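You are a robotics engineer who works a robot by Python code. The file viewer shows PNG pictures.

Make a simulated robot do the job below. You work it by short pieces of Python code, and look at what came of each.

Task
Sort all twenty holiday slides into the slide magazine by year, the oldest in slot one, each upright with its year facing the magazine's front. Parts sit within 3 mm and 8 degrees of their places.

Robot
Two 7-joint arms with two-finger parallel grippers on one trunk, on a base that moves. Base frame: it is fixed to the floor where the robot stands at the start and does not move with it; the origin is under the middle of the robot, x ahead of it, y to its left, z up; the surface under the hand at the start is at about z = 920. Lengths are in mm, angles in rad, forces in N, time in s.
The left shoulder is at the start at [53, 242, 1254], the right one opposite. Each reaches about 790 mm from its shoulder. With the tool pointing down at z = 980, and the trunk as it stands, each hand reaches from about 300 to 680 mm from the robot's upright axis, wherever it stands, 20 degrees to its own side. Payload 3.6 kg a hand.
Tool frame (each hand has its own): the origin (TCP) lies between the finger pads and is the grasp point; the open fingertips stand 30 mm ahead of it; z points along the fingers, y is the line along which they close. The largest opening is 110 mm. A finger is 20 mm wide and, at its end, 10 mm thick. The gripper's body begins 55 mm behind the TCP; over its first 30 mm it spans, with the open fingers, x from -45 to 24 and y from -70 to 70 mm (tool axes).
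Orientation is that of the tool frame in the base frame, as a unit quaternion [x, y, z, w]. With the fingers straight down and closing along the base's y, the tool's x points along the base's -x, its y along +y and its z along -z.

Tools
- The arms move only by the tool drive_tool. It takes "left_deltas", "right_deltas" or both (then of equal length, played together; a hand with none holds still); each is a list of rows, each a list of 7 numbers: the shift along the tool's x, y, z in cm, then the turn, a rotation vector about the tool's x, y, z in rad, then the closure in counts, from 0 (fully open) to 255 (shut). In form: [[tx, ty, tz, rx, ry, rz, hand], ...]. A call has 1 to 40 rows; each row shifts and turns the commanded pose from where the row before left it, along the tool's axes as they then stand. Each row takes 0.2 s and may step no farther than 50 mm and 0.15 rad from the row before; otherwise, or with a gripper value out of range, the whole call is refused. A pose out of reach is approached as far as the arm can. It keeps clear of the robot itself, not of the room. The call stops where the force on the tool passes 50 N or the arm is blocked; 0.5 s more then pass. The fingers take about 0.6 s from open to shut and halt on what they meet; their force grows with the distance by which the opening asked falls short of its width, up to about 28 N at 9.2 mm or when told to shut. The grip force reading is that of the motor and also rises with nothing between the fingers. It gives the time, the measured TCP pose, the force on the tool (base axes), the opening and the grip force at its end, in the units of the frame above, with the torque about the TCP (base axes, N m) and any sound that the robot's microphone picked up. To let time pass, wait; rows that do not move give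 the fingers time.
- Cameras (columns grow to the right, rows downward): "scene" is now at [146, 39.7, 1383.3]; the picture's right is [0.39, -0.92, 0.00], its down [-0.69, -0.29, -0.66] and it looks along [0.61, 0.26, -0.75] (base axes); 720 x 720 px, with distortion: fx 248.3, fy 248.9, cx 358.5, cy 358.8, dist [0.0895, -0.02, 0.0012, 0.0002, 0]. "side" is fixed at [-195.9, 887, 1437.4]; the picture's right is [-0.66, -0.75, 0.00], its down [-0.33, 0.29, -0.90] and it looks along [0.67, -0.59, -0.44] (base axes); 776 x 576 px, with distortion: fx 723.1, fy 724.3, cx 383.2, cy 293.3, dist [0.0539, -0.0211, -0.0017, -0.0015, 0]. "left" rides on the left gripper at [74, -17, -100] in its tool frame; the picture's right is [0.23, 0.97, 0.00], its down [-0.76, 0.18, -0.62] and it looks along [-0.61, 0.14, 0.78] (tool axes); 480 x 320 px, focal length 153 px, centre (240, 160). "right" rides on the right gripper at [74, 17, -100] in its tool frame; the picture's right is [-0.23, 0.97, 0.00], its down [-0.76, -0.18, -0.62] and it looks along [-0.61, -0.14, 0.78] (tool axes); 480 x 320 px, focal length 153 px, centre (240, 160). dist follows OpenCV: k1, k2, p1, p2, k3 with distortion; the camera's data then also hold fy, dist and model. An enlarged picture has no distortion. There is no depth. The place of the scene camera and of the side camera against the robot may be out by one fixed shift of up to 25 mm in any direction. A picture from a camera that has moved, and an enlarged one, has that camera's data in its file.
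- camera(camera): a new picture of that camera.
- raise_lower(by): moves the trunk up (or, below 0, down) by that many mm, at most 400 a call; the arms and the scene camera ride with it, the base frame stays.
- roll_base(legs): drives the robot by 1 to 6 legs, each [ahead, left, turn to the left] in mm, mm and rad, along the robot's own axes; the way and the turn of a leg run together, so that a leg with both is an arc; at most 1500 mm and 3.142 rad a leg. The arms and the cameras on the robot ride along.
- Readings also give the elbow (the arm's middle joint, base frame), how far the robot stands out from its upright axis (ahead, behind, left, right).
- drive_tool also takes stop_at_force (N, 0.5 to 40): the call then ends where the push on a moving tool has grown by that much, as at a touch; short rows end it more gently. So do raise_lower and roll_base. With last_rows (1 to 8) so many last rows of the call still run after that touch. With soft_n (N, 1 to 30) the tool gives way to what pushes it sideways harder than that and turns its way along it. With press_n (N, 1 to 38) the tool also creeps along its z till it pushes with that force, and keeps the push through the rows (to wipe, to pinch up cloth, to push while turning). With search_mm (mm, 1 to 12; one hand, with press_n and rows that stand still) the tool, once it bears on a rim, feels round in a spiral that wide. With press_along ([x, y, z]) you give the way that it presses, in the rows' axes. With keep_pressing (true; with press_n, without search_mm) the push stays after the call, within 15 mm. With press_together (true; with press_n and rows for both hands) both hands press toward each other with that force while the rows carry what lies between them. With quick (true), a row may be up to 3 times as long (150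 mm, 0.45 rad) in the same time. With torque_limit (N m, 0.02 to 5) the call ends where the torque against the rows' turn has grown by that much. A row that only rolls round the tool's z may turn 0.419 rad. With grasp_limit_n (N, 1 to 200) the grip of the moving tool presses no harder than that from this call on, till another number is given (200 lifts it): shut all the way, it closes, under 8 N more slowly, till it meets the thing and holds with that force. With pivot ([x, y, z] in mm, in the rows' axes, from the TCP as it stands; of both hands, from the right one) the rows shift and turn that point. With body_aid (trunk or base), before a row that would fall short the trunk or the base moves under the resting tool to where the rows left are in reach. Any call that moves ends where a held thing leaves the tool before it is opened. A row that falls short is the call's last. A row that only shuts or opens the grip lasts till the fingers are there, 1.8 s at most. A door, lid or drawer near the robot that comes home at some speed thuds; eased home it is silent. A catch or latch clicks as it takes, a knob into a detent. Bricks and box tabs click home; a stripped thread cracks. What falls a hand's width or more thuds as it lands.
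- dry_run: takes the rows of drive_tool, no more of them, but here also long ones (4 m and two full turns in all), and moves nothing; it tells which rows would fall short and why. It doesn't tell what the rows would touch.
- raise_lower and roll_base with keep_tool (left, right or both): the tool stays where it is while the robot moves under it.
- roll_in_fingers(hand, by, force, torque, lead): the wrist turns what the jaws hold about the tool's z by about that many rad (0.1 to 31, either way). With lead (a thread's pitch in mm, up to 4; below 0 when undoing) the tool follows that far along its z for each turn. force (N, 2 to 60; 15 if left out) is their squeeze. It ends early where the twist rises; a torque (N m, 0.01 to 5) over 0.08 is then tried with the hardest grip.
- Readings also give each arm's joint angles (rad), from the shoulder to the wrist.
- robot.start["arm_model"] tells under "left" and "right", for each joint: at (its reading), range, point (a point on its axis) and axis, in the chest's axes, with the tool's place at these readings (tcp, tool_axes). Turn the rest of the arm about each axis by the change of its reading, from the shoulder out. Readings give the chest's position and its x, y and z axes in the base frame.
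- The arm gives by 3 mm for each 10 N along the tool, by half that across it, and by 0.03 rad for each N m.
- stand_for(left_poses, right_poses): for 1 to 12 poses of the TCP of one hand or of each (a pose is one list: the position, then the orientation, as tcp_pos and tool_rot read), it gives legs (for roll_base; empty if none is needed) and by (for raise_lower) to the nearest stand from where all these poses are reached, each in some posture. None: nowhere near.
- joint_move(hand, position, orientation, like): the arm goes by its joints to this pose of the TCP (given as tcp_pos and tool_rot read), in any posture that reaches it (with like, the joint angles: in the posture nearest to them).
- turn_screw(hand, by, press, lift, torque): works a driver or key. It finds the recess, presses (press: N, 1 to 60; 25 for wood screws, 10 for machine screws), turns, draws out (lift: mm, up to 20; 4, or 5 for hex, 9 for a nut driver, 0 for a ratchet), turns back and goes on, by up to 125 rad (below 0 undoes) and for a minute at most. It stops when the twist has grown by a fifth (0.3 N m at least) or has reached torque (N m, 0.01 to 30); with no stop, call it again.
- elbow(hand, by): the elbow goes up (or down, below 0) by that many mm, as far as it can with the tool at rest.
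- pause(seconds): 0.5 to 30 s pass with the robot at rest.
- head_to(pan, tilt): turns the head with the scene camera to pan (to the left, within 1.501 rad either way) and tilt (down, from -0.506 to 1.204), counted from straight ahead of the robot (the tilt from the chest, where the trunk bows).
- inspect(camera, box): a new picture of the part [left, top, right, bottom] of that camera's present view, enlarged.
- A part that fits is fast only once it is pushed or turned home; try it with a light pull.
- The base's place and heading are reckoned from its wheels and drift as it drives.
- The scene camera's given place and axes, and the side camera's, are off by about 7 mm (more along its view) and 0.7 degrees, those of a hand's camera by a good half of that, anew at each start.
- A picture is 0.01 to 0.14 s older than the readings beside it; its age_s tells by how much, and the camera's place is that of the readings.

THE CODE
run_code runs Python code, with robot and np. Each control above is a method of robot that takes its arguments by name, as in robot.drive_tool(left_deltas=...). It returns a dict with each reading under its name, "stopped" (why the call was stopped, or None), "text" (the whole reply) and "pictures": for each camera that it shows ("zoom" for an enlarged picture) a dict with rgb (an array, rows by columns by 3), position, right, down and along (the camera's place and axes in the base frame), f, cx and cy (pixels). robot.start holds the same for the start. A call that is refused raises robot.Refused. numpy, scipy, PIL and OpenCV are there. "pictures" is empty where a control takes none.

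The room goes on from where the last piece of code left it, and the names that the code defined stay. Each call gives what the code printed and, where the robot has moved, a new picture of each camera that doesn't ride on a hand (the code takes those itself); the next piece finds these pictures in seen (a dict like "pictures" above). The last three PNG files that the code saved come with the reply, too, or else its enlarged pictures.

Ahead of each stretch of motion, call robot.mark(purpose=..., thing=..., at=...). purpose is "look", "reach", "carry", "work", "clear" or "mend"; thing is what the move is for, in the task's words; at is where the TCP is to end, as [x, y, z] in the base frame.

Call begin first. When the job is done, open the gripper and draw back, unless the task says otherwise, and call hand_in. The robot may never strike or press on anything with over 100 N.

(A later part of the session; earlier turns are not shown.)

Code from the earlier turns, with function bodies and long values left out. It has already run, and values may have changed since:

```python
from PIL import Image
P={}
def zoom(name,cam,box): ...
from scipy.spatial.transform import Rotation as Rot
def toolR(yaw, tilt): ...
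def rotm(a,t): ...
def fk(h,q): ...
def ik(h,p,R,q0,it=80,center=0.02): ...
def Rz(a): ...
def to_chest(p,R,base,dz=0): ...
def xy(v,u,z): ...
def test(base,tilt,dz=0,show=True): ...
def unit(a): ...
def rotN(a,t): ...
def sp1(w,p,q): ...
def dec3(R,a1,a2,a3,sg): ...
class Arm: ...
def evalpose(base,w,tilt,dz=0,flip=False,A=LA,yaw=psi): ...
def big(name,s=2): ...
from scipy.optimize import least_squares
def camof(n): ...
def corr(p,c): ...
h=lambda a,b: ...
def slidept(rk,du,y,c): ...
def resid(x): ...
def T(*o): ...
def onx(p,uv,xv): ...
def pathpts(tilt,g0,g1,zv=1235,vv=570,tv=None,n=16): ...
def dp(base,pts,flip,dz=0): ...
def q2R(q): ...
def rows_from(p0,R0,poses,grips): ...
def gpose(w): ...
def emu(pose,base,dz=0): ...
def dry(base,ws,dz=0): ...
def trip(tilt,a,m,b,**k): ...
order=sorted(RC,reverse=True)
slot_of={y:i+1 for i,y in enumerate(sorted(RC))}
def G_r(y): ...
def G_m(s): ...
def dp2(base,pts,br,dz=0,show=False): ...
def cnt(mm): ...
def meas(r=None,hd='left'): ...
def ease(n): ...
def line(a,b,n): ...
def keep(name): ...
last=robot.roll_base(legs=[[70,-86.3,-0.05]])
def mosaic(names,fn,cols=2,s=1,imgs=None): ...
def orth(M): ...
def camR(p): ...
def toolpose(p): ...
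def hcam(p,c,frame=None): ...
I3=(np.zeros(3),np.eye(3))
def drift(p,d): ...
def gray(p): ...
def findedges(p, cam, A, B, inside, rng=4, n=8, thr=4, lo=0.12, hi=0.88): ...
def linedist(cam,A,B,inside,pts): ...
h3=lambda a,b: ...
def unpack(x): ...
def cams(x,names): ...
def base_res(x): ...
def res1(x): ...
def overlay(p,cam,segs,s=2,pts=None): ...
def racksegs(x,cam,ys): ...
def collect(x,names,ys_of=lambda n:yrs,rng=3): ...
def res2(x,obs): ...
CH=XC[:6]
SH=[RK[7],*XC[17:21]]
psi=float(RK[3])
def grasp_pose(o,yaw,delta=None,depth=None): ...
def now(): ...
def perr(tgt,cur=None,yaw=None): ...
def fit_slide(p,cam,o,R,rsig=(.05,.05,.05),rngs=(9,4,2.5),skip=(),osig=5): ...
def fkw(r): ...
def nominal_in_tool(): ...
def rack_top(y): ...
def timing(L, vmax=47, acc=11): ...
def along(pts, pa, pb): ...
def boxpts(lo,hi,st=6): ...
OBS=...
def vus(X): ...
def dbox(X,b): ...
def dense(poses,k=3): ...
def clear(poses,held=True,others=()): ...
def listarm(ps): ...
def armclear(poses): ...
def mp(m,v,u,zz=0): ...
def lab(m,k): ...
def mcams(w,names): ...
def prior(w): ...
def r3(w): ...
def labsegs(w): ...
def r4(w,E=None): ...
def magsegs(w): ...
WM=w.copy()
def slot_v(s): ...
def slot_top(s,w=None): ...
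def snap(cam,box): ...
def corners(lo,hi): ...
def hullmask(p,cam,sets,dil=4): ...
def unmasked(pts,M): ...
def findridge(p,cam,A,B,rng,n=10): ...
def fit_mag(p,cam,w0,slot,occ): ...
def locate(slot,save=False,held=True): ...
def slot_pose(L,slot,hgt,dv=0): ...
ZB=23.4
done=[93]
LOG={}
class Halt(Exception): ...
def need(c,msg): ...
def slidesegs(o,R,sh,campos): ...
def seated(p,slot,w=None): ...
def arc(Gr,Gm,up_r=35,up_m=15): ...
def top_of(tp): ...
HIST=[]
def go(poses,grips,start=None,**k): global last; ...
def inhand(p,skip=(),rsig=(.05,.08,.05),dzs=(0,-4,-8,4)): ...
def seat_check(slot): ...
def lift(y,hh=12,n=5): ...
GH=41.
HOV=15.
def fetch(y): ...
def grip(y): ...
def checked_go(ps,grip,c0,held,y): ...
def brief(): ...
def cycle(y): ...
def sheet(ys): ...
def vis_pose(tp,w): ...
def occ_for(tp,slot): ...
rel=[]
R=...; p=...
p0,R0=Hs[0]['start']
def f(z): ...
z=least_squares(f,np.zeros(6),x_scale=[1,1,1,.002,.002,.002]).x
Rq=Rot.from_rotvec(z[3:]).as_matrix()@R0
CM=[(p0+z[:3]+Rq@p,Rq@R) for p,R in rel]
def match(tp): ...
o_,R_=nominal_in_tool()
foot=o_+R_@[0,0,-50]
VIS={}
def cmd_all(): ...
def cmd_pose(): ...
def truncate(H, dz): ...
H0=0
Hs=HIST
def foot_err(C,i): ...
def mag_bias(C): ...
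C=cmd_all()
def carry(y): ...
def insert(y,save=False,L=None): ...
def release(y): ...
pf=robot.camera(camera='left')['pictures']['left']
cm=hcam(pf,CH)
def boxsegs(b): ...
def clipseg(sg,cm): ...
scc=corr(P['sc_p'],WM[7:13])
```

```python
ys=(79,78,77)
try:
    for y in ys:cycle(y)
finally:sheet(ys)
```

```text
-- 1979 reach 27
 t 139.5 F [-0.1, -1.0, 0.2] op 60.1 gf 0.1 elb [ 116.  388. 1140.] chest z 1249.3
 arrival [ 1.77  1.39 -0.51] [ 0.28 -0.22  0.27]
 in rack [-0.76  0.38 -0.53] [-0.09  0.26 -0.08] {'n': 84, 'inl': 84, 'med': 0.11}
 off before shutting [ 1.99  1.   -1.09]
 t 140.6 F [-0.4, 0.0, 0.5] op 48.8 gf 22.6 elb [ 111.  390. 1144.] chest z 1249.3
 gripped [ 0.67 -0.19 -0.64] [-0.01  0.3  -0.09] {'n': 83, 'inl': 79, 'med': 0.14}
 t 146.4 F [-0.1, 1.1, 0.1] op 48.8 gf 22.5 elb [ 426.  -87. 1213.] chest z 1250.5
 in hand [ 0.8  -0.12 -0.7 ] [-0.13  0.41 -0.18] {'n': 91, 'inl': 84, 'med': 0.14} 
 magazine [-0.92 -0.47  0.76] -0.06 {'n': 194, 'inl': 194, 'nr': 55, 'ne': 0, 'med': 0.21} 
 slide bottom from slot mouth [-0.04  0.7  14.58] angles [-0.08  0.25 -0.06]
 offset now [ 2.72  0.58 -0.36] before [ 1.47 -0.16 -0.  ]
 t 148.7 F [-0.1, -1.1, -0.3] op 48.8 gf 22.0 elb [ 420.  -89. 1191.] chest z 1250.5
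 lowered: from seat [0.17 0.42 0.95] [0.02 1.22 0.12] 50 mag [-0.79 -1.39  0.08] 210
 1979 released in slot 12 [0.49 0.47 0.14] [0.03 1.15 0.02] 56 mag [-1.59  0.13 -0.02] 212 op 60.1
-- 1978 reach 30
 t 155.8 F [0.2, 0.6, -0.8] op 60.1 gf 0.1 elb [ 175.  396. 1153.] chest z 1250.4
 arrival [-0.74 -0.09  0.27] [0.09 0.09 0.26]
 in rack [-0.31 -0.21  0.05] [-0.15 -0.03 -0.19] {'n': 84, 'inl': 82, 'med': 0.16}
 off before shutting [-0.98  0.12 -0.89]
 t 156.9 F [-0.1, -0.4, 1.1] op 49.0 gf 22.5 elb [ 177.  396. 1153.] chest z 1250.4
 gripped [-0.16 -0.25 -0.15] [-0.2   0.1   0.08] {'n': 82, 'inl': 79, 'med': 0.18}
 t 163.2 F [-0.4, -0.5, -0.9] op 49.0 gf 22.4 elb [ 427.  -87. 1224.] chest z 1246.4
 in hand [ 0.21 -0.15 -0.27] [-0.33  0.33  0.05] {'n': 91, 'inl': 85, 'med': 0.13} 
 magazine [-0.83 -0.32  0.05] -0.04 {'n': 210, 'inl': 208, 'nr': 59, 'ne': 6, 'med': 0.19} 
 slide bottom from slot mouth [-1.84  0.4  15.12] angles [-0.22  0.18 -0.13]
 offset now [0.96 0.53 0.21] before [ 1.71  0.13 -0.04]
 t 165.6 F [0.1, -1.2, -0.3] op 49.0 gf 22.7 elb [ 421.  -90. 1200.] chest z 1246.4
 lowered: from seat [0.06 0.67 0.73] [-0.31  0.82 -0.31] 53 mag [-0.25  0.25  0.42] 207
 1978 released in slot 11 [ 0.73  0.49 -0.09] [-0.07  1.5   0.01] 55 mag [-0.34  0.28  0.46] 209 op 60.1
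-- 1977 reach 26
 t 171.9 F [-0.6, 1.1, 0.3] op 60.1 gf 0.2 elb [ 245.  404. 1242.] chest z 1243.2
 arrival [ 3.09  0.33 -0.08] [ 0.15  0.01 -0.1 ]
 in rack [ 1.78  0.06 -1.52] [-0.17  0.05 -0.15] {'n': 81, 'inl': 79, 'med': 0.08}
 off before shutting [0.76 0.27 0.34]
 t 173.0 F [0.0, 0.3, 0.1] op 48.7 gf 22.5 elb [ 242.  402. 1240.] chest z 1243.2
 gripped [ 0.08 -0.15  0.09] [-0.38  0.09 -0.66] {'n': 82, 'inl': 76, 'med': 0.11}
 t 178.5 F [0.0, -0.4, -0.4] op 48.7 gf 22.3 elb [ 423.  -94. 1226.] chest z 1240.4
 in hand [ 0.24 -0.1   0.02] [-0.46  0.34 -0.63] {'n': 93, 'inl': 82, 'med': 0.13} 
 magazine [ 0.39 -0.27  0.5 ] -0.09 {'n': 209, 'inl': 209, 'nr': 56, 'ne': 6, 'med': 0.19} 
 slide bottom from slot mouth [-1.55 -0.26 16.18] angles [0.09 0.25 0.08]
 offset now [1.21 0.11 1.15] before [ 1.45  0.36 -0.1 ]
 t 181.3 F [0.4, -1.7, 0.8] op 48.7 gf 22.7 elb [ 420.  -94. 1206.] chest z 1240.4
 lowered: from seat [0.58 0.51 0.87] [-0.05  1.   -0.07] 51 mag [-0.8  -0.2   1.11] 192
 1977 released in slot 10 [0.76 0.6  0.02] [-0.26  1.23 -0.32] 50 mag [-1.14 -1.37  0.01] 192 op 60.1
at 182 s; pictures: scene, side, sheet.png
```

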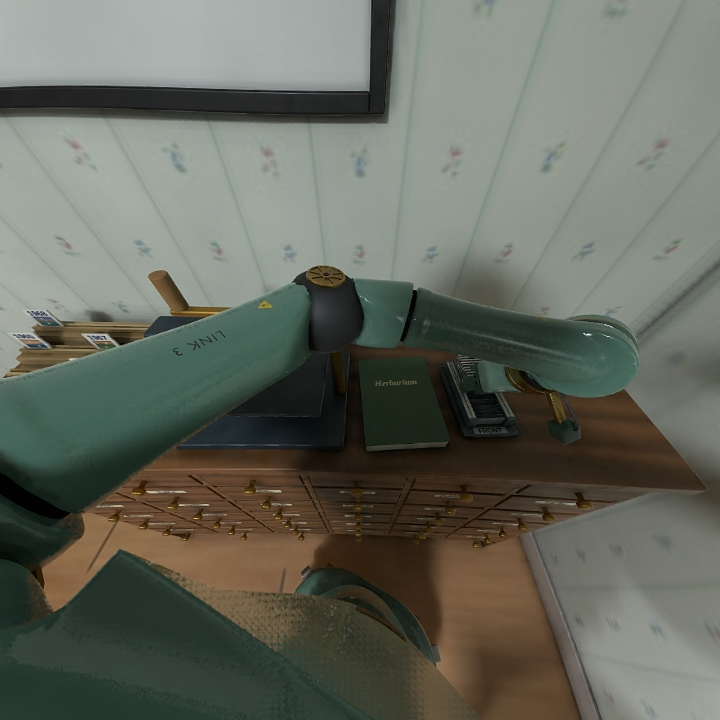

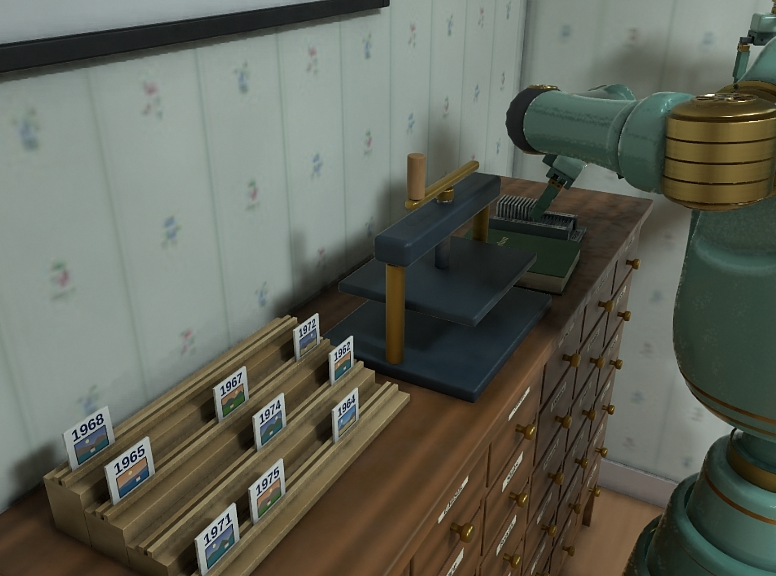

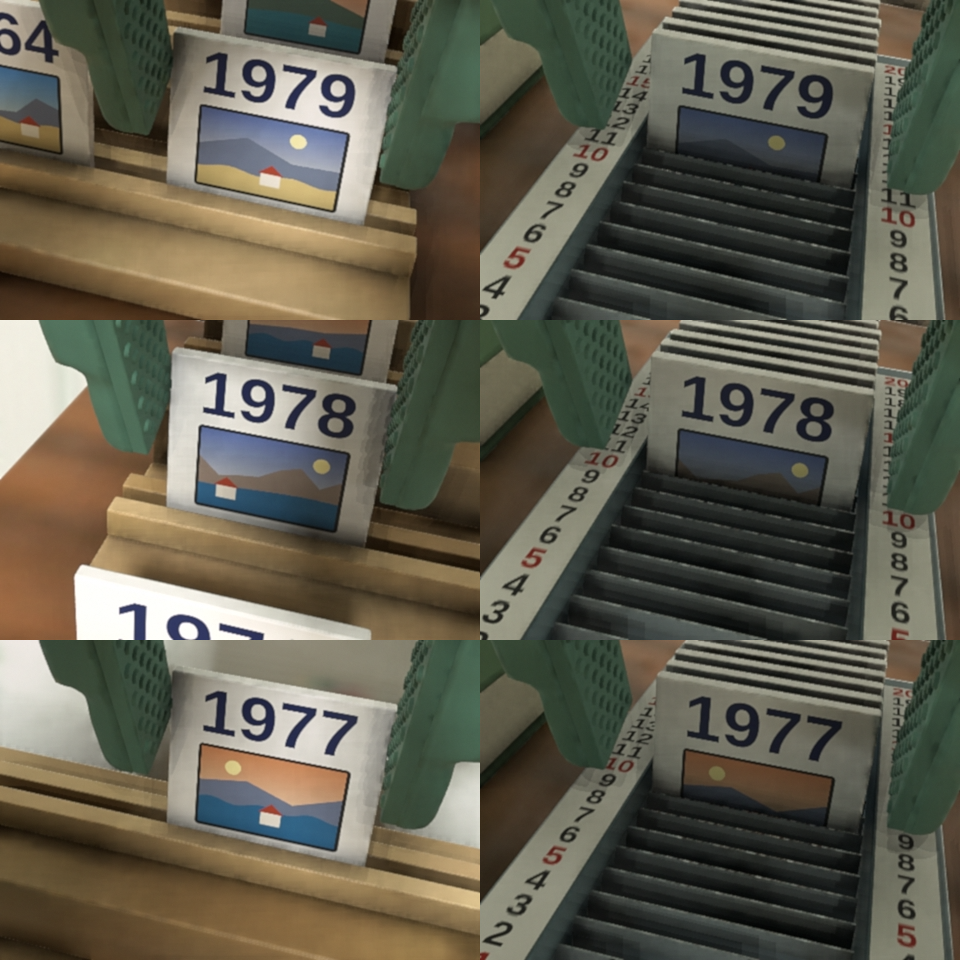

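```python
_slot_pose=slot_pose
def slot_pose(L,slot,hgt,dv=0):
    p,R=_slot_pose(L,slot,hgt,dv);return p+Rz(WM[3])@[0,UOFF,0],R
UOFF=-.3
ys=(75,74,72)
try:
    for y in ys:cycle(y)
finally:sheet(ys)
```

```text
-- 1975 reach 30
 t 188.6 F [0.7, 0.5, -0.6] op 60.1 gf 0.1 elb [ 131.  358. 1069.] chest z 1241.2
 arrival [1.17 1.86 0.98] [0.14 0.07 0.07]
 in rack [-1.3  -0.47 -0.08] [-0.13  0.08 -0.19] {'n': 83, 'inl': 82, 'med': 0.2}
 off before shutting [ 1.91  2.33 -0.04]
 t 190.6 F [0.2, 1.7, 3.2] op 48.9 gf 22.6 elb [ 126.  353. 1068.] chest z 1241.2
 gripped [ 1.2  -0.25 -0.55] [-0.17  0.13 -0.34] {'n': 82, 'inl': 81, 'med': 0.16}
 t 197.5 F [-0.2, -0.3, -1.1] op 48.9 gf 22.5 elb [ 424.  -90. 1225.] chest z 1246.8
 in hand [ 1.26 -0.13 -0.52] [-0.41  0.16 -0.57] {'n': 89, 'inl': 80, 'med': 0.12} 
 magazine [0.57 0.06 0.28] -0.07 {'n': 208, 'inl': 208, 'nr': 54, 'ne': 7, 'med': 0.23} 
 slide bottom from slot mouth [-1.32  0.68 15.8 ] angles [-0.17 -0.09 -0.31]
 offset now [1.47 1.52 0.94] before [1.57 0.47 0.17]
 t 199.8 F [-0.2, 0.1, 0.3] op 48.9 gf 22.4 elb [ 417.  -98. 1205.] chest z 1246.8
 lowered: from seat [ 0.3  -0.12  0.67] [-0.04  0.92  0.02] 49 mag [-0.27 -0.15 -0.02] 170
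 1975 released in slot 9 [ 1.06  0.12 -0.34] [0.4  1.95 0.89] 53 mag [-0.98 -0.88  0.58] 170 op 60.1
-- 1974 reach 28
 t 206.8 F [0.4, 0.3, 0.9] op 60.1 gf 0.1 elb [ 140.  389. 1134.] chest z 1249.2
 arrival [-0.92  1.18 -0.31] [-0.01 -0.09  0.22]
 in rack [-0.85 -0.15 -1.06] [-0.19 -0.01 -0.25] {'n': 84, 'inl': 84, 'med': 0.13}
 off before shutting [-0.62  1.32 -0.35]
 t 208.1 F [-0.6, -0.5, 1.0] op 48.7 gf 21.8 elb [ 139.  386. 1136.] chest z 1249.2
 gripped [-0.5  -0.24 -0.51] [-0.16  0.19  0.02] {'n': 79, 'inl': 76, 'med': 0.13}
 t 214.2 F [-0.3, 1.0, 0.4] op 48.7 gf 22.7 elb [ 422.  -95. 1222.] chest z 1249.6
 in hand [-0.36 -0.13 -0.55] [-0.34  0.27 -0.05] {'n': 92, 'inl': 74, 'med': 0.13} 
 magazine [-0.31  0.01 -0.69] -0.13 {'n': 203, 'inl': 202, 'nr': 51, 'ne': 12, 'med': 0.25} 
 slide bottom from slot mouth [-1.04  0.09 15.02] angles [-0.11 -0.02 -0.04]
 offset now [1.42 0.97 0.36] before [1.26 0.53 0.29]
 t 216.7 F [1.8, 1.1, 0.2] op 48.7 gf 22.2 elb [ 419.  -92. 1198.] chest z 1249.6
 lowered: from seat [-0.33  0.15  0.73] [-0.17  0.56 -0.35] 51 mag [-1.51  0.37  0.13] 155
 1974 released in slot 8 [ 0.21 -0.06  0.06] [-0.18  0.97 -0.52] 54 mag [-0.71 -0.44 -0.02] 153 op 60.1
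-- 1972 reach 26
 t 223.1 F [0.5, -0.1, -0.5] op 60.1 gf 0.1 elb [ 222.  408. 1231.] chest z 1244.7
 arrival [-0.02  1.57  2.14] [ 0.11  0.13 -0.03]
 in rack [-0.13 -0.86 -0.03] [-0.28  0.33 -0.31] {'n': 84, 'inl': 84, 'med': 0.15}
 off before shutting [-0.44  2.43  1.07]
 t 224.1 F [0.4, 0.5, 0.1] op 48.7 gf 22.1 elb [ 224.  407. 1234.] chest z 1244.8
 gripped [ 0.8  -0.2   0.05] [-0.24  0.43 -0.12] {'n': 84, 'inl': 80, 'med': 0.12}
 t 229.5 F [0.2, -0.2, 0.0] op 48.7 gf 22.3 elb [ 420.  -94. 1230.] chest z 1248.6
 in hand [ 0.7  -0.26  0.02] [-0.12  0.24  0.06] {'n': 86, 'inl': 78, 'med': 0.07} 
 magazine [-1.18  0.88  0.86] -0.01 {'n': 183, 'inl': 183, 'nr': 42, 'ne': 12, 'med': 0.24} 
 slide bottom from slot mouth [-1.05  0.27 15.54] angles [ 0.3  -0.06  0.02]
 offset now [1.3  0.99 0.61] before [1.02 0.46 0.03]
 t 231.8 F [2.8, 1.5, 0.7] op 48.7 gf 22.8 elb [ 416.  -96. 1209.] chest z 1248.6
 lowered: from seat [-0.22  0.34  0.66] [ 0.16  0.47 -0.27] 52 mag [-0.27  0.21  0.24] 132
 1972 released in slot 7 [ 0.44  0.32 -0.  ] [0.22 1.08 0.22] 52 mag [-0.73 -0.69  0.42] 128 op 60.0
at 233 s; pictures: scene, side, sheet.png
```

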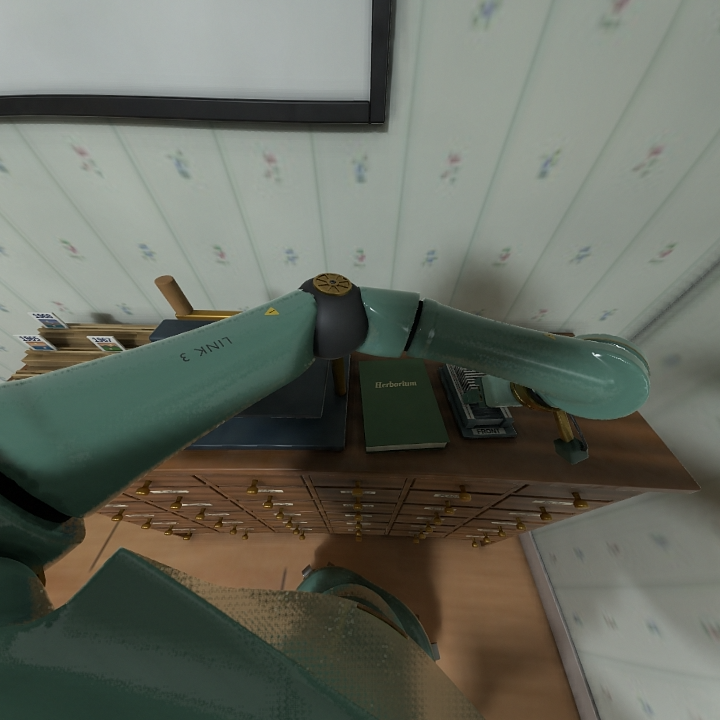

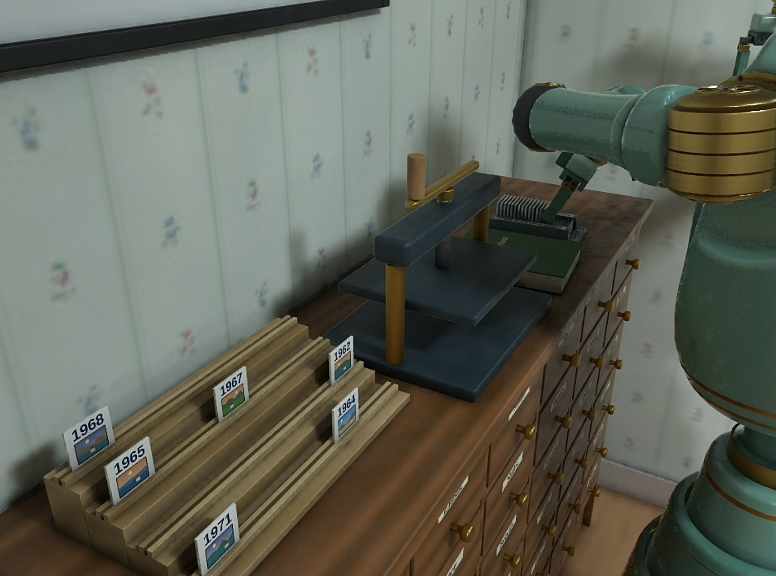

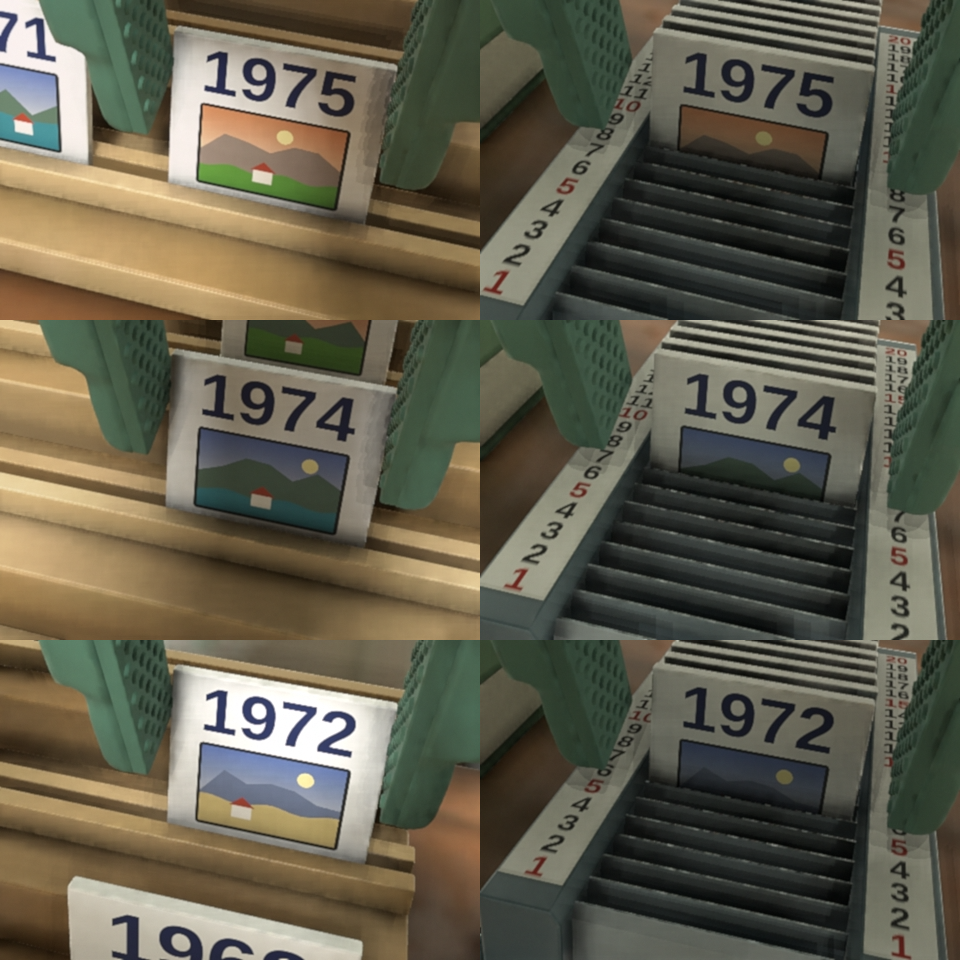

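```python
VOFF=.4
def slot_pose(L,slot,hgt,dv=0):
    p,R=_slot_pose(L,slot,hgt,dv);return p+Rz(WM[3])@[VOFF,UOFF,0],R
bias_r=np.array([.55,.9,1.1])
def grip(y):
    p=snap('left',[180,95,300,175]);c0=toolpose(p);o=rack_top(y)
    z,inf,sg=fit_slide(p,hcam(p,CH),o,Rz(psi),rsig=(.005,.01,.01),skip=(7,));print(' in rack',z[:3],z[3:]*57.3,inf)
    need(inf['inl']>60 and np.abs(z[:3]).max()<3.5,'slide not where expected')
    g=grasp_pose(o+Rz(psi)@z[:3],psi);e=perr(g,c0)[0];print(' off before shutting',e);need(np.abs(e).max()<5,'far off')
    g=(c0[0]+(g[0]-c0[0])*.7,g[1])
    go([g]*4,[cnt(60),cnt(54),cnt(GH),cnt(GH)],start=c0);brief()
    p=snap('left',[190,95,300,168]);z,inf,sg=inhand(p,skip=(7,));print(' gripped',z[:3],z[3:]*57.3,inf);LOG[y]=dict(grip=p,zg=z,off=e)
    need(46<last['left_opening']<50.4 and last['left_grip_force']>12,'bad grip')
    need(inf['inl']>60 and -1.1<z[0]<1.4 and abs(z[2])<2.5,'slide badly placed in the fingers')
ys=(71,68,67)
try:
    for y in ys:cycle(y)
finally:sheet(ys)
```

```text
-- 1971 reach 31
 t 239.1 F [0.2, -0.2, 1.0] op 60.0 gf 0.0 elb [ 156.  370. 1090.] chest z 1248.3
 arrival [-0.18 -0.7   0.46] [ 0.33 -0.15 -0.01]
 in rack [-0.55 -0.74 -1.1 ] [-0.13  0.   -0.17] {'n': 84, 'inl': 84, 'med': 0.13}
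 off before shutting [-0.18 -0.86  0.46]
 t 240.6 F [0.1, 0.4, 0.7] op 49.0 gf 22.5 elb [ 158.  370. 1088.] chest z 1248.3
 gripped [ 0.62 -0.28 -0.01] [ 0.12  0.02 -0.21] {'n': 82, 'inl': 79, 'med': 0.17}
 t 247.5 F [0.0, 0.5, 0.1] op 49.0 gf 22.3 elb [ 417.  -96. 1232.] chest z 1248.6
 in hand [ 0.91 -0.17 -2.71] [-0.24 -0.35 -0.3 ] {'n': 90, 'inl': 80, 'med': 0.08} 
 magazine [-1.5   0.46  1.08] -0.1 {'n': 171, 'inl': 170, 'nr': 37, 'ne': 12, 'med': 0.21} 
 slide bottom from slot mouth [ 0.02 -1.45 13.5 ] angles [-0.23 -0.14 -0.06]
 offset now [ 1.25 -0.32  1.1 ] before [ 1.03  0.63 -0.1 ]
 t 250.0 F [-0.6, -1.0, -0.8] op 49.0 gf 22.8 elb [ 417.  -98. 1213.] chest z 1248.6
 lowered: from seat [0.45 0.22 1.02] [0.02 0.77 0.03] 52 mag [-0.53 -0.42 -0.21] 120
 1971 released in slot 6 [ 0.72 -0.04 -0.15] [-0.08  1.09  0.  ] 53 mag [-0.55 -0.45 -0.24] 119 op 60.4
-- 1968 reach 30
 t 257.0 F [-0.6, -0.4, -0.6] op 60.4 gf 0.0 elb [ 277.  395. 1235.] chest z 1247.0
 arrival [-1.81  0.11  1.44] [ 0.07 -0.01  0.2 ]
 in rack [-0.34 -0.32 -0.59] [-0.19  0.19 -0.19] {'n': 84, 'inl': 83, 'med': 0.08}
 off before shutting [-2.02 -0.47  0.94]
 t 258.5 F [0.6, 0.1, -0.9] op 48.7 gf 22.2 elb [ 277.  392. 1236.] chest z 1247.0
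 gripped [ 0.72 -0.08 -0.28] [-0.72  0.31 -0.29] {'n': 80, 'inl': 75, 'med': 0.12}
 t 264.6 F [-0.2, 0.5, -0.4] op 48.7 gf 22.6 elb [ 417.  -99. 1235.] chest z 1243.6
 in hand [ 0.77 -0.23 -0.38] [-0.32  0.22  0.14] {'n': 84, 'inl': 80, 'med': 0.07} 
 magazine [ 0.15 -1.26  0.41] -0.02 {'n': 152, 'inl': 152, 'nr': 30, 'ne': 12, 'med': 0.2} 
 slide bottom from slot mouth [-1.52  0.62 16.54] angles [0.38 0.11 0.47]
 offset now [0.15 1.08 1.71] before [0.87 0.36 0.06]
 t 267.1 F [1.7, 1.0, 1.0] op 48.7 gf 23.1 elb [ 415.  -99. 1210.] chest z 1243.6
 lowered: from seat [0.56 0.14 0.27] [ 0.17  1.44 -0.06] 52 mag [-0.26 -0.87  0.15] 92
 1968 released in slot 5 [ 0.61 -0.11 -0.19] [0.1  1.26 0.02] 54 mag [0.02 0.29 1.34] 87 op 60.0
-- 1967 reach 28
 t 273.8 F [0.0, 0.4, 0.4] op 60.0 gf 0.0 elb [ 184.  405. 1184.] chest z 1243.2
 arrival [-0.01  1.43  0.54] [0.08 0.02 0.18]
 in rack [-0.04  0.75 -1.24] [-0.1   0.12 -0.2 ] {'n': 84, 'inl': 83, 'med': 0.13}
 off before shutting [-0.52 -0.22  0.68]
 t 274.9 F [0.0, -0.2, -0.4] op 48.9 gf 22.6 elb [ 187.  407. 1186.] chest z 1243.2
 gripped [-0.94 -0.11  0.82] [-0.44  0.06 -0.26] {'n': 84, 'inl': 78, 'med': 0.15}
 t 280.6 F [-1.1, -0.1, 0.5] op 48.9 gf 22.5 elb [ 418. -100. 1229.] chest z 1242.1
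 in hand [-0.62 -0.14  0.61] [-0.33 -0.03 -0.02] {'n': 92, 'inl': 82, 'med': 0.08} 
 magazine [-1.09  0.24 -0.01] -0.06 {'n': 135, 'inl': 135, 'nr': 26, 'ne': 12, 'med': 0.24} 
 slide bottom from slot mouth [-0.54 -1.01 15.54] angles [ 0.19 -0.17  0.2 ]
 offset now [ 0.46 -0.4   0.78] before [0.57 0.37 0.02]
 t 282.9 F [-0.3, -0.9, -0.7] op 48.9 gf 22.3 elb [ 416. -103. 1206.] chest z 1242.1
 lowered: from seat [-0.13  0.25  1.33] [ 0.15 -0.16 -0.03] 55 mag [-1.83 -1.63  0.61] 73
 1967 released in slot 4 [0.53 0.29 0.  ] [0.26 0.77 0.63] 55 mag [-1.77 -1.63  0.54] 70 op 59.8
at 284 s; pictures: scene, side, sheet.png
```

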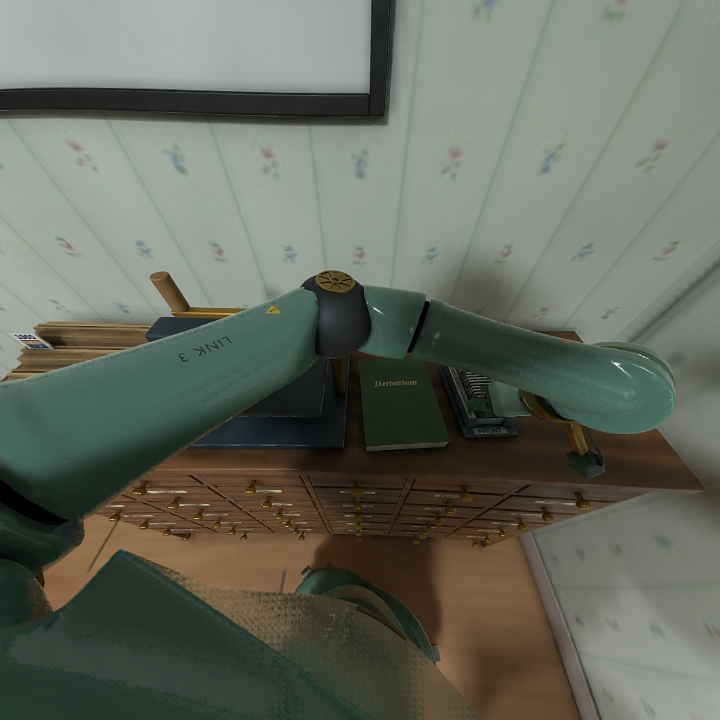

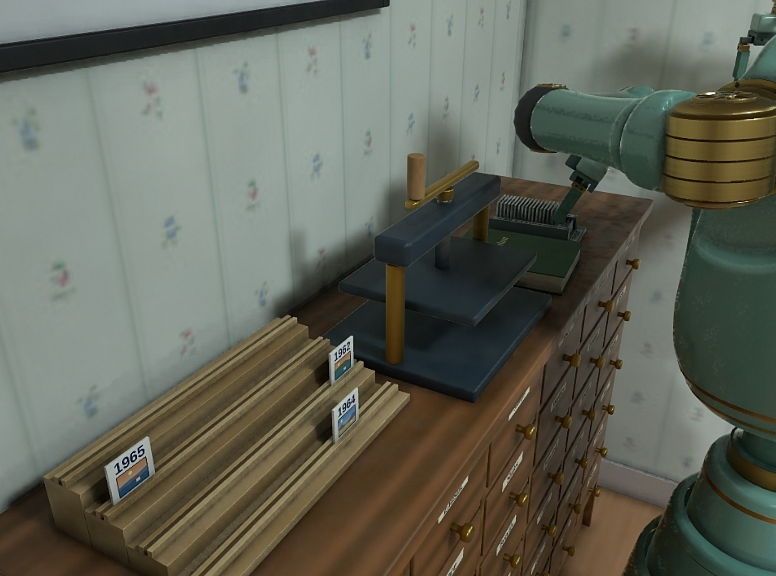

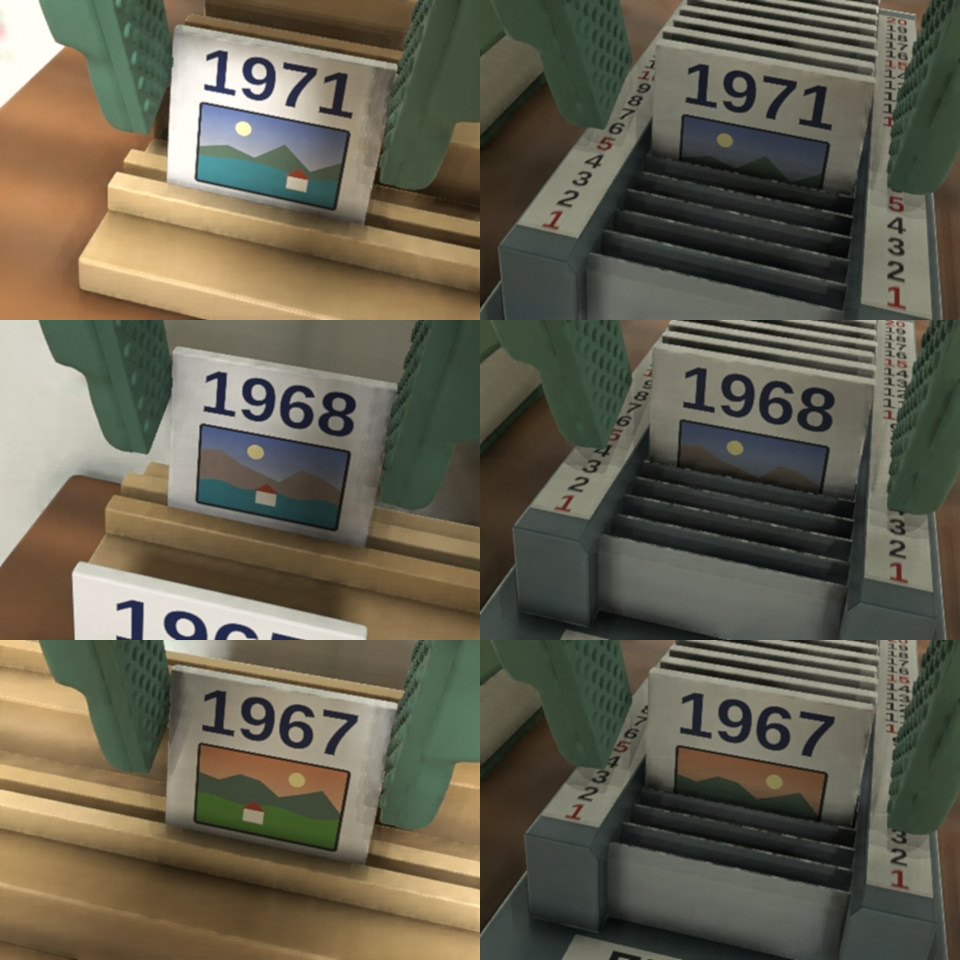

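```python
def cycle(y):
    need(y==order[len(done)],'out of order')
    fetch(y);grip(y);carry(y);insert(y);release(y)
    if slot_of[y]<=3:
        # few magazine edges show past the fingers here: keep only the view from above the slot
        for i in(len(HIST)-1,len(HIST)-2):VIS.pop(i,None)
ys=(65,64)
try:
    for y in ys:cycle(y)
finally:sheet(ys)
```

```text
-- 1965 reach 30
 t 290.3 F [1.1, 0.7, -1.0] op 59.8 gf 0.0 elb [ 220.  407. 1192.] chest z 1244.7
 arrival [-0.36  0.05  1.23] [-0.08 -0.05 -0.01]
 in rack [-0.62 -0.01 -1.32] [-0.04  0.09 -0.12] {'n': 84, 'inl': 84, 'med': 0.18}
 off before shutting [-0.29 -0.85  1.44]
 t 291.8 F [0.7, -0.2, 0.4] op 49.1 gf 22.5 elb [ 224.  405. 1192.] chest z 1244.7
 gripped [-0.02 -0.25  0.25] [-0.04  0.13 -0.29] {'n': 81, 'inl': 79, 'med': 0.16}
 t 298.3 F [0.2, 0.2, -0.4] op 49.1 gf 22.2 elb [ 416. -101. 1238.] chest z 1243.4
 in hand [ 0.22 -0.18  0.16] [-0.18  0.27 -0.35] {'n': 90, 'inl': 74, 'med': 0.15} 
 magazine [-0.79  0.11 -0.47] -0.09 {'n': 117, 'inl': 117, 'nr': 21, 'ne': 12, 'med': 0.15} 
 slide bottom from slot mouth [-0.97 -0.19 14.59] angles [-0.06  0.29 -0.23]
 offset now [ 0.71  0.5  -0.1 ] before [0.93 0.35 0.23]
STOPPED stopped in row 7 (left hand): the force on the tool changed by as much as was asked; the commanded pose now lies on the row's line, as far along as the tool got
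 t 300.2 F [-1.6, 0.8, 0.8] op 49.1 gf 22.2 elb [ 417. -102. 1222.] chest z 1243.4
 lowered: from seat [-0.76 -1.15 -0.62] [ 0.19 -0.5   0.15] 32 mag [-1.38 -1.    0.97] 88
Traceback (most recent call last):
  File "code54", line 9, in <module>
    for y in ys:cycle(y)
                ~~~~~^^^
  File "code54", line 3, in cycle
    fetch(y);grip(y);carry(y);insert(y);release(y)
                              ~~~~~~^^^
  File "code49", line 62, in insert
    need(not last['stopped'] and abs(z[2])<3 and abs(z[0])<2.2 and inf['inl']>35,'not down in its slot')
    ~~~~^^^^^^^^^^^^^^^^^^^^^^^^^^^^^^^^^^^^^^^^^^^^^^^^^^^^^^^^^^^^^^^^^^^^^^^^^^^^^^^^^^^^^^^^^^^^^^^^
  File "code35", line 4, in need
    if not c:raise Halt(msg)
             ^^^^^^^^^^^^^^^
Halt: not down in its slot
at 300 s; pictures: scene, side, sheet.png
```

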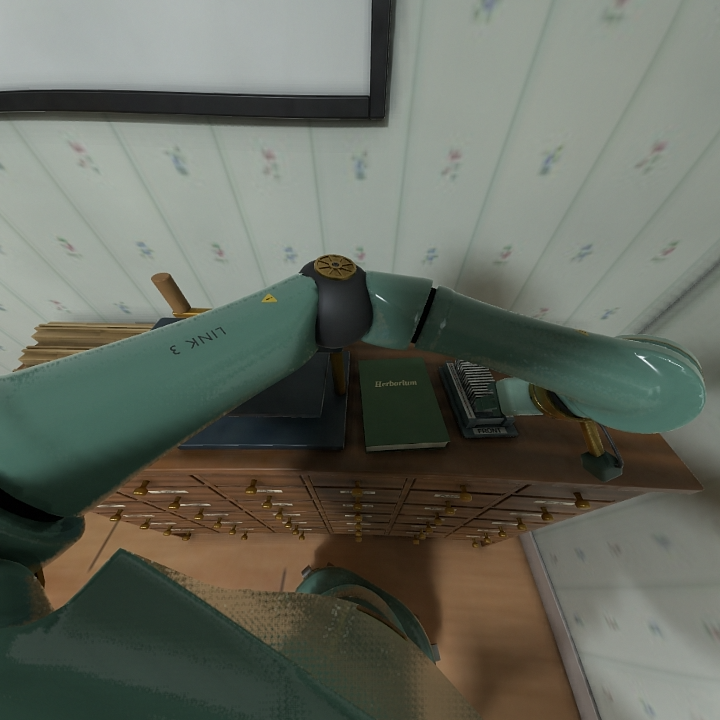

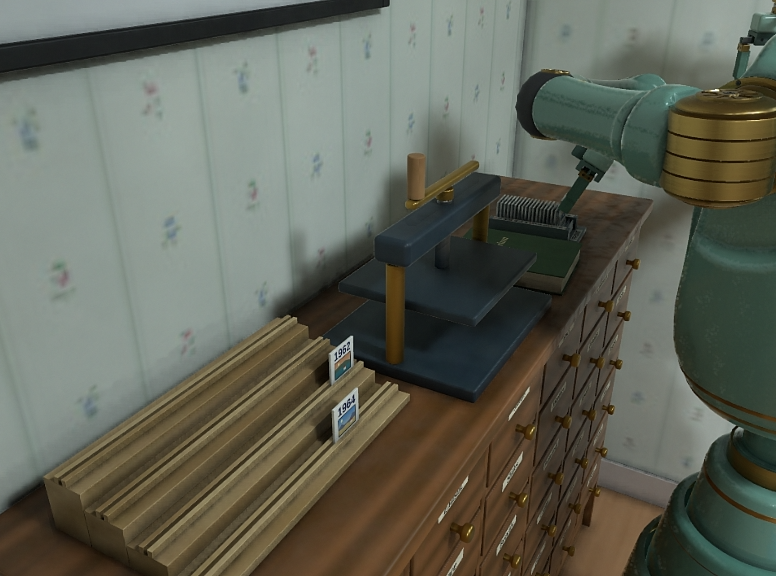

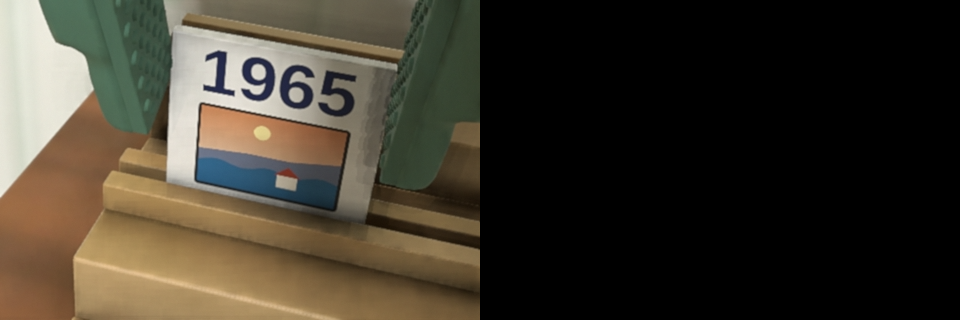

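```python
p1=snap('left',[190,95,300,168]);z,inf,sg=inhand(p1,skip=(7,));print('in hand',z[:3],z[3:]*57.3,inf)
zz,inf2,zm,infm,p,w=seat_check(3);tp=toolpose(p1);o_,R_=nominal_in_tool()
for ot,Rt in((o_+R_@z[:3],R_@Rot.from_rotvec(z[3:]).as_matrix()),(LOG[65]['L']['ot'],LOG[65]['L']['Rt'])):
    st=Rz(w[3]).T@(tp[0]+tp[1]@ot-slot_top(3,w));print('top from seat',st,'foot from mouth',Rz(w[3]).T@(tp[0]+tp[1]@(ot+Rt@[0,0,-50])-mp(w,slot_v(3),0,0)),Rot.from_matrix(Rz(w[3]).T@tp[1]@Rt).as_rotvec()*57.3,zm,infm)
print(Rz(w[3]).T@last['left_force'],last['left_ft_torque'])
Image.fromarray(np.rot90(overlay(p1,hcam(p1,CH,I3),sg,2),2)).save('ov.png');zoom('sd_m','side',[510,180,600,247])
```

```text
in hand [1.9  0.14 0.86] [-0.88  4.21 -1.35] {'n': 61, 'inl': 56, 'med': 0.12}
top from seat [ 1.2  -0.7  19.85] foot from mouth [-2.41 -1.34 -3.42] [-0.78  4.13 -1.25] [-1.39 -1.    0.97 -0.  ] {'n': 88, 'inl': 88, 'nr': 12, 'ne': 12, 'med': 0.17}
top from seat [-0.48 -1.02 19.15] foot from mouth [-0.66 -1.08 -4.25] [-0.07  0.2  -0.26] [-1.39 -1.    0.97 -0.  ] {'n': 88, 'inl': 88, 'nr': 12, 'ne': 12, 'med': 0.17}
[-1.15  1.37  0.8 ] [-0.01, 0.03, 0.01]
at 300 s; pictures: ov.png, sd_m.png
```

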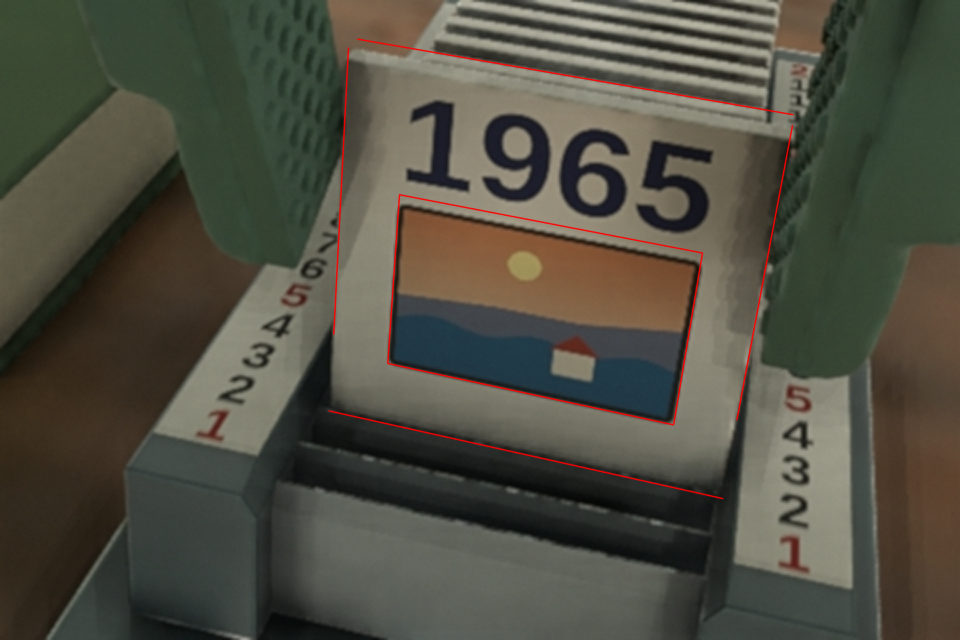

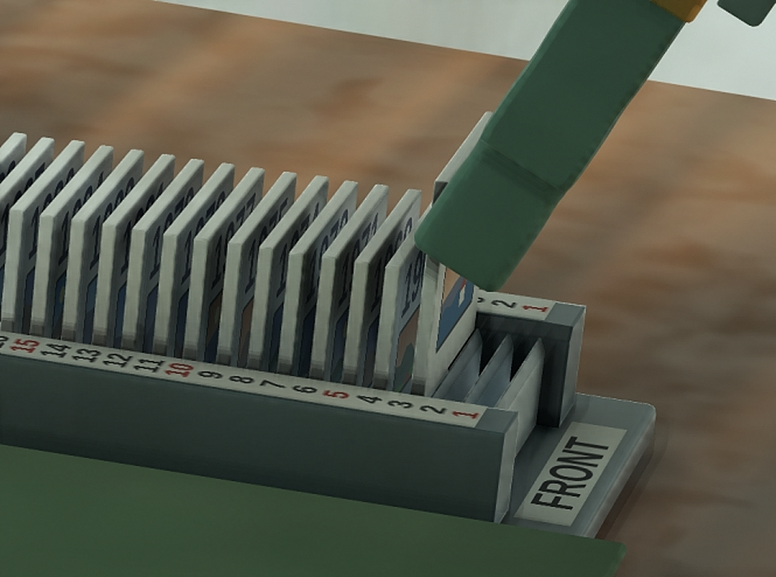

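```python
truncate(HIST[-1],-18.8)
a=now();M=Rz(WM[3]);ps=[(a[0]+M@[.4*k,1.1*k,-18.4*f],a[1]) for k,f in zip([.8,1,1,1,1,1,1],[0,.08,.26,.5,.73,.92,1])]
robot.mark(purpose='carry',thing='slide 1965',at=list(map(float,ps[-1][0])))
go(ps,cnt(GH),start=a,stop_at_force=5);brief()
z,inf,zm,infm,p,w=seat_check(3);LOG[65]['in']=p;print(' lowered: from seat',z[:3],z[3:]*57.3,inf['inl'],'mag',zm[:3],infm['inl'])
need(not last['stopped'] and abs(z[2])<3 and abs(z[0])<2.2 and inf['inl']>35,'not down in its slot')
try:release(65)
finally:sheet([65])
VIS.pop(len(HIST)-1,None);C=cmd_all();print(perr(C[len(HIST)-1]),mag_bias(C))
for i in sorted(VIS)[-12:]:print(i,VIS[i][0],foot_err(C,i))
```

```text
t 301.8 F [1.9, 1.2, 1.0] op 49.1 gf 22.5 elb [ 412. -104. 1214.] chest z 1243.4
 lowered: from seat [-0.02  0.02  1.55] [ 0.01  0.01 -0.18] 53 mag [-1.3   0.31  0.56] 50
 1965 released in slot 3 [ 1.08  0.45 -0.36] [ 0.06  1.65 -0.12] 54 mag [-0.05 -0.15 -0.11] 45 op 60.2
(array([-0.19, -0.25,  0.09]), array([-0.08,  0.08,  0.  ])) [1.33 0.32 0.15]
64 in [ 2.1   0.52 -0.38]
65 rel [ 1.12  0.11 -0.96]
68 L [ 1.72 -1.04  0.73]
69 in [1.98 0.06 0.3 ]
70 rel [1.42 0.15 0.4 ]
73 L [0.67 0.66 1.6 ]
74 in [1.36 0.81 0.08]
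75 rel [ 0.39  0.14 -0.84]
78 L [ 0.81 -0.55  0.72]
79 in [1.42 0.69 0.62]
80 rel [1.64 0.36 0.08]
83 L [ 0.75  0.44 -0.14]
at 303 s; pictures: scene, side, sheet.png
```

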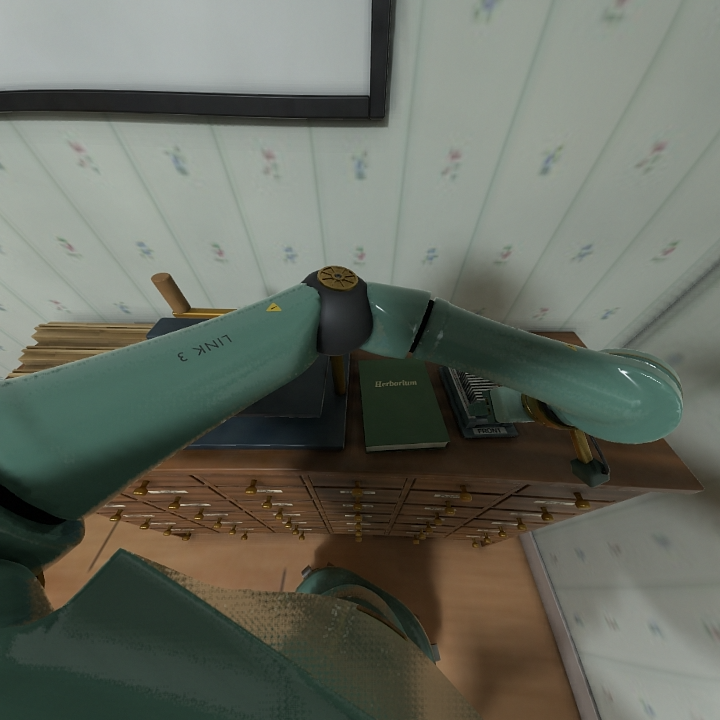

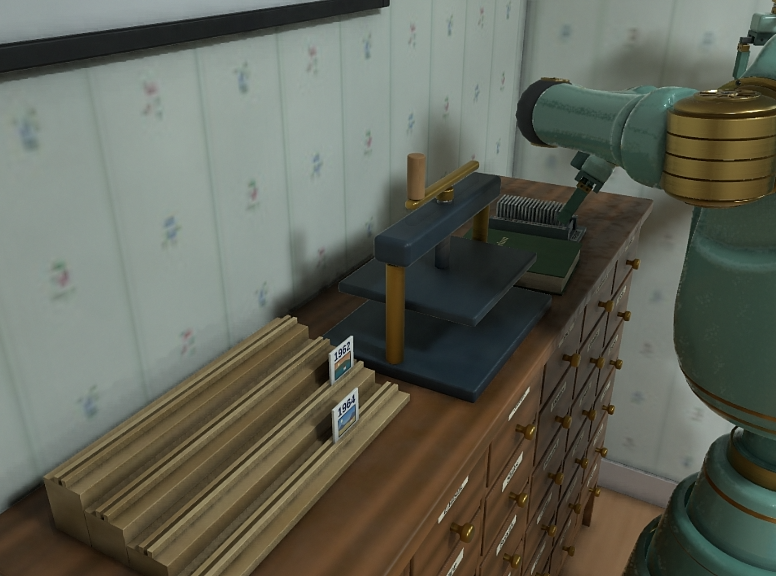

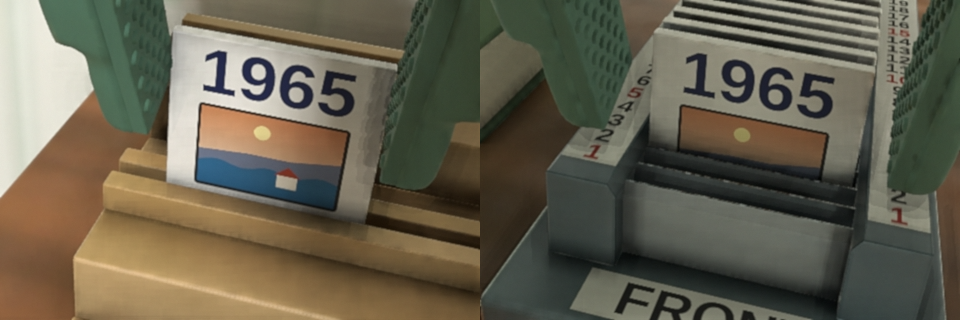

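```python
UOFF=0.05;VOFF=.75
ys=(64,62)
try:
    for y in ys:cycle(y)
finally:sheet(ys)
```

```text
-- 1964 reach 28
 t 308.4 F [0.9, 0.7, 0.3] op 60.2 gf 0.0 elb [  92.  364. 1098.] chest z 1243.5
 arrival [-1.59 -0.59  0.99] [ 0.02 -0.05  0.05]
 in rack [-0.2  -1.05  0.39] [-0.06  0.18  0.01] {'n': 84, 'inl': 83, 'med': 0.11}
 off before shutting [-1.94 -0.44 -0.5 ]
 t 310.1 F [-0.1, 1.1, 0.4] op 49.0 gf 22.5 elb [  91.  366. 1104.] chest z 1243.1
 gripped [ 0.53 -0.04  0.41] [-0.58  0.04 -0.81] {'n': 80, 'inl': 76, 'med': 0.13}
 t 316.1 F [0.6, 0.3, 0.1] op 49.0 gf 22.3 elb [ 407. -104. 1244.] chest z 1247.4
 in hand [ 1.01 -0.19  0.09] [-0.23  0.23 -0.22] {'n': 81, 'inl': 74, 'med': 0.07} 
 magazine [-1.27  0.44 -0.49] 0.0 {'n': 96, 'inl': 96, 'nr': 16, 'ne': 12, 'med': 0.13} 
 slide bottom from slot mouth [-1.43 -0.2  13.64] angles [0.14 0.2  0.34]
 offset now [ 0.3  -0.16 -0.88] before [1.58 0.26 0.16]
 t 318.6 F [3.4, 0.4, 0.4] op 49.0 gf 23.2 elb [ 408. -107. 1224.] chest z 1247.4
 lowered: from seat [ 0.4   0.03 -0.  ] [ 0.21  0.26 -0.06] 30 mag [-0.93  0.52 -0.17] 27
Traceback (most recent call last):
  File "code57", line 4, in <module>
    for y in ys:cycle(y)
                ~~~~~^^^
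  File "code54", line 3, in cycle
    fetch(y);grip(y);carry(y);insert(y);release(y)
                              ~~~~~~^^^
  File "code49", line 62, in insert
    need(not last['stopped'] and abs(z[2])<3 and abs(z[0])<2.2 and inf['inl']>35,'not down in its slot')
    ~~~~^^^^^^^^^^^^^^^^^^^^^^^^^^^^^^^^^^^^^^^^^^^^^^^^^^^^^^^^^^^^^^^^^^^^^^^^^^^^^^^^^^^^^^^^^^^^^^^^
  File "code35", line 4, in need
    if not c:raise Halt(msg)
             ^^^^^^^^^^^^^^^
Halt: not down in its slot
at 319 s; pictures: scene, side, sheet.png
```

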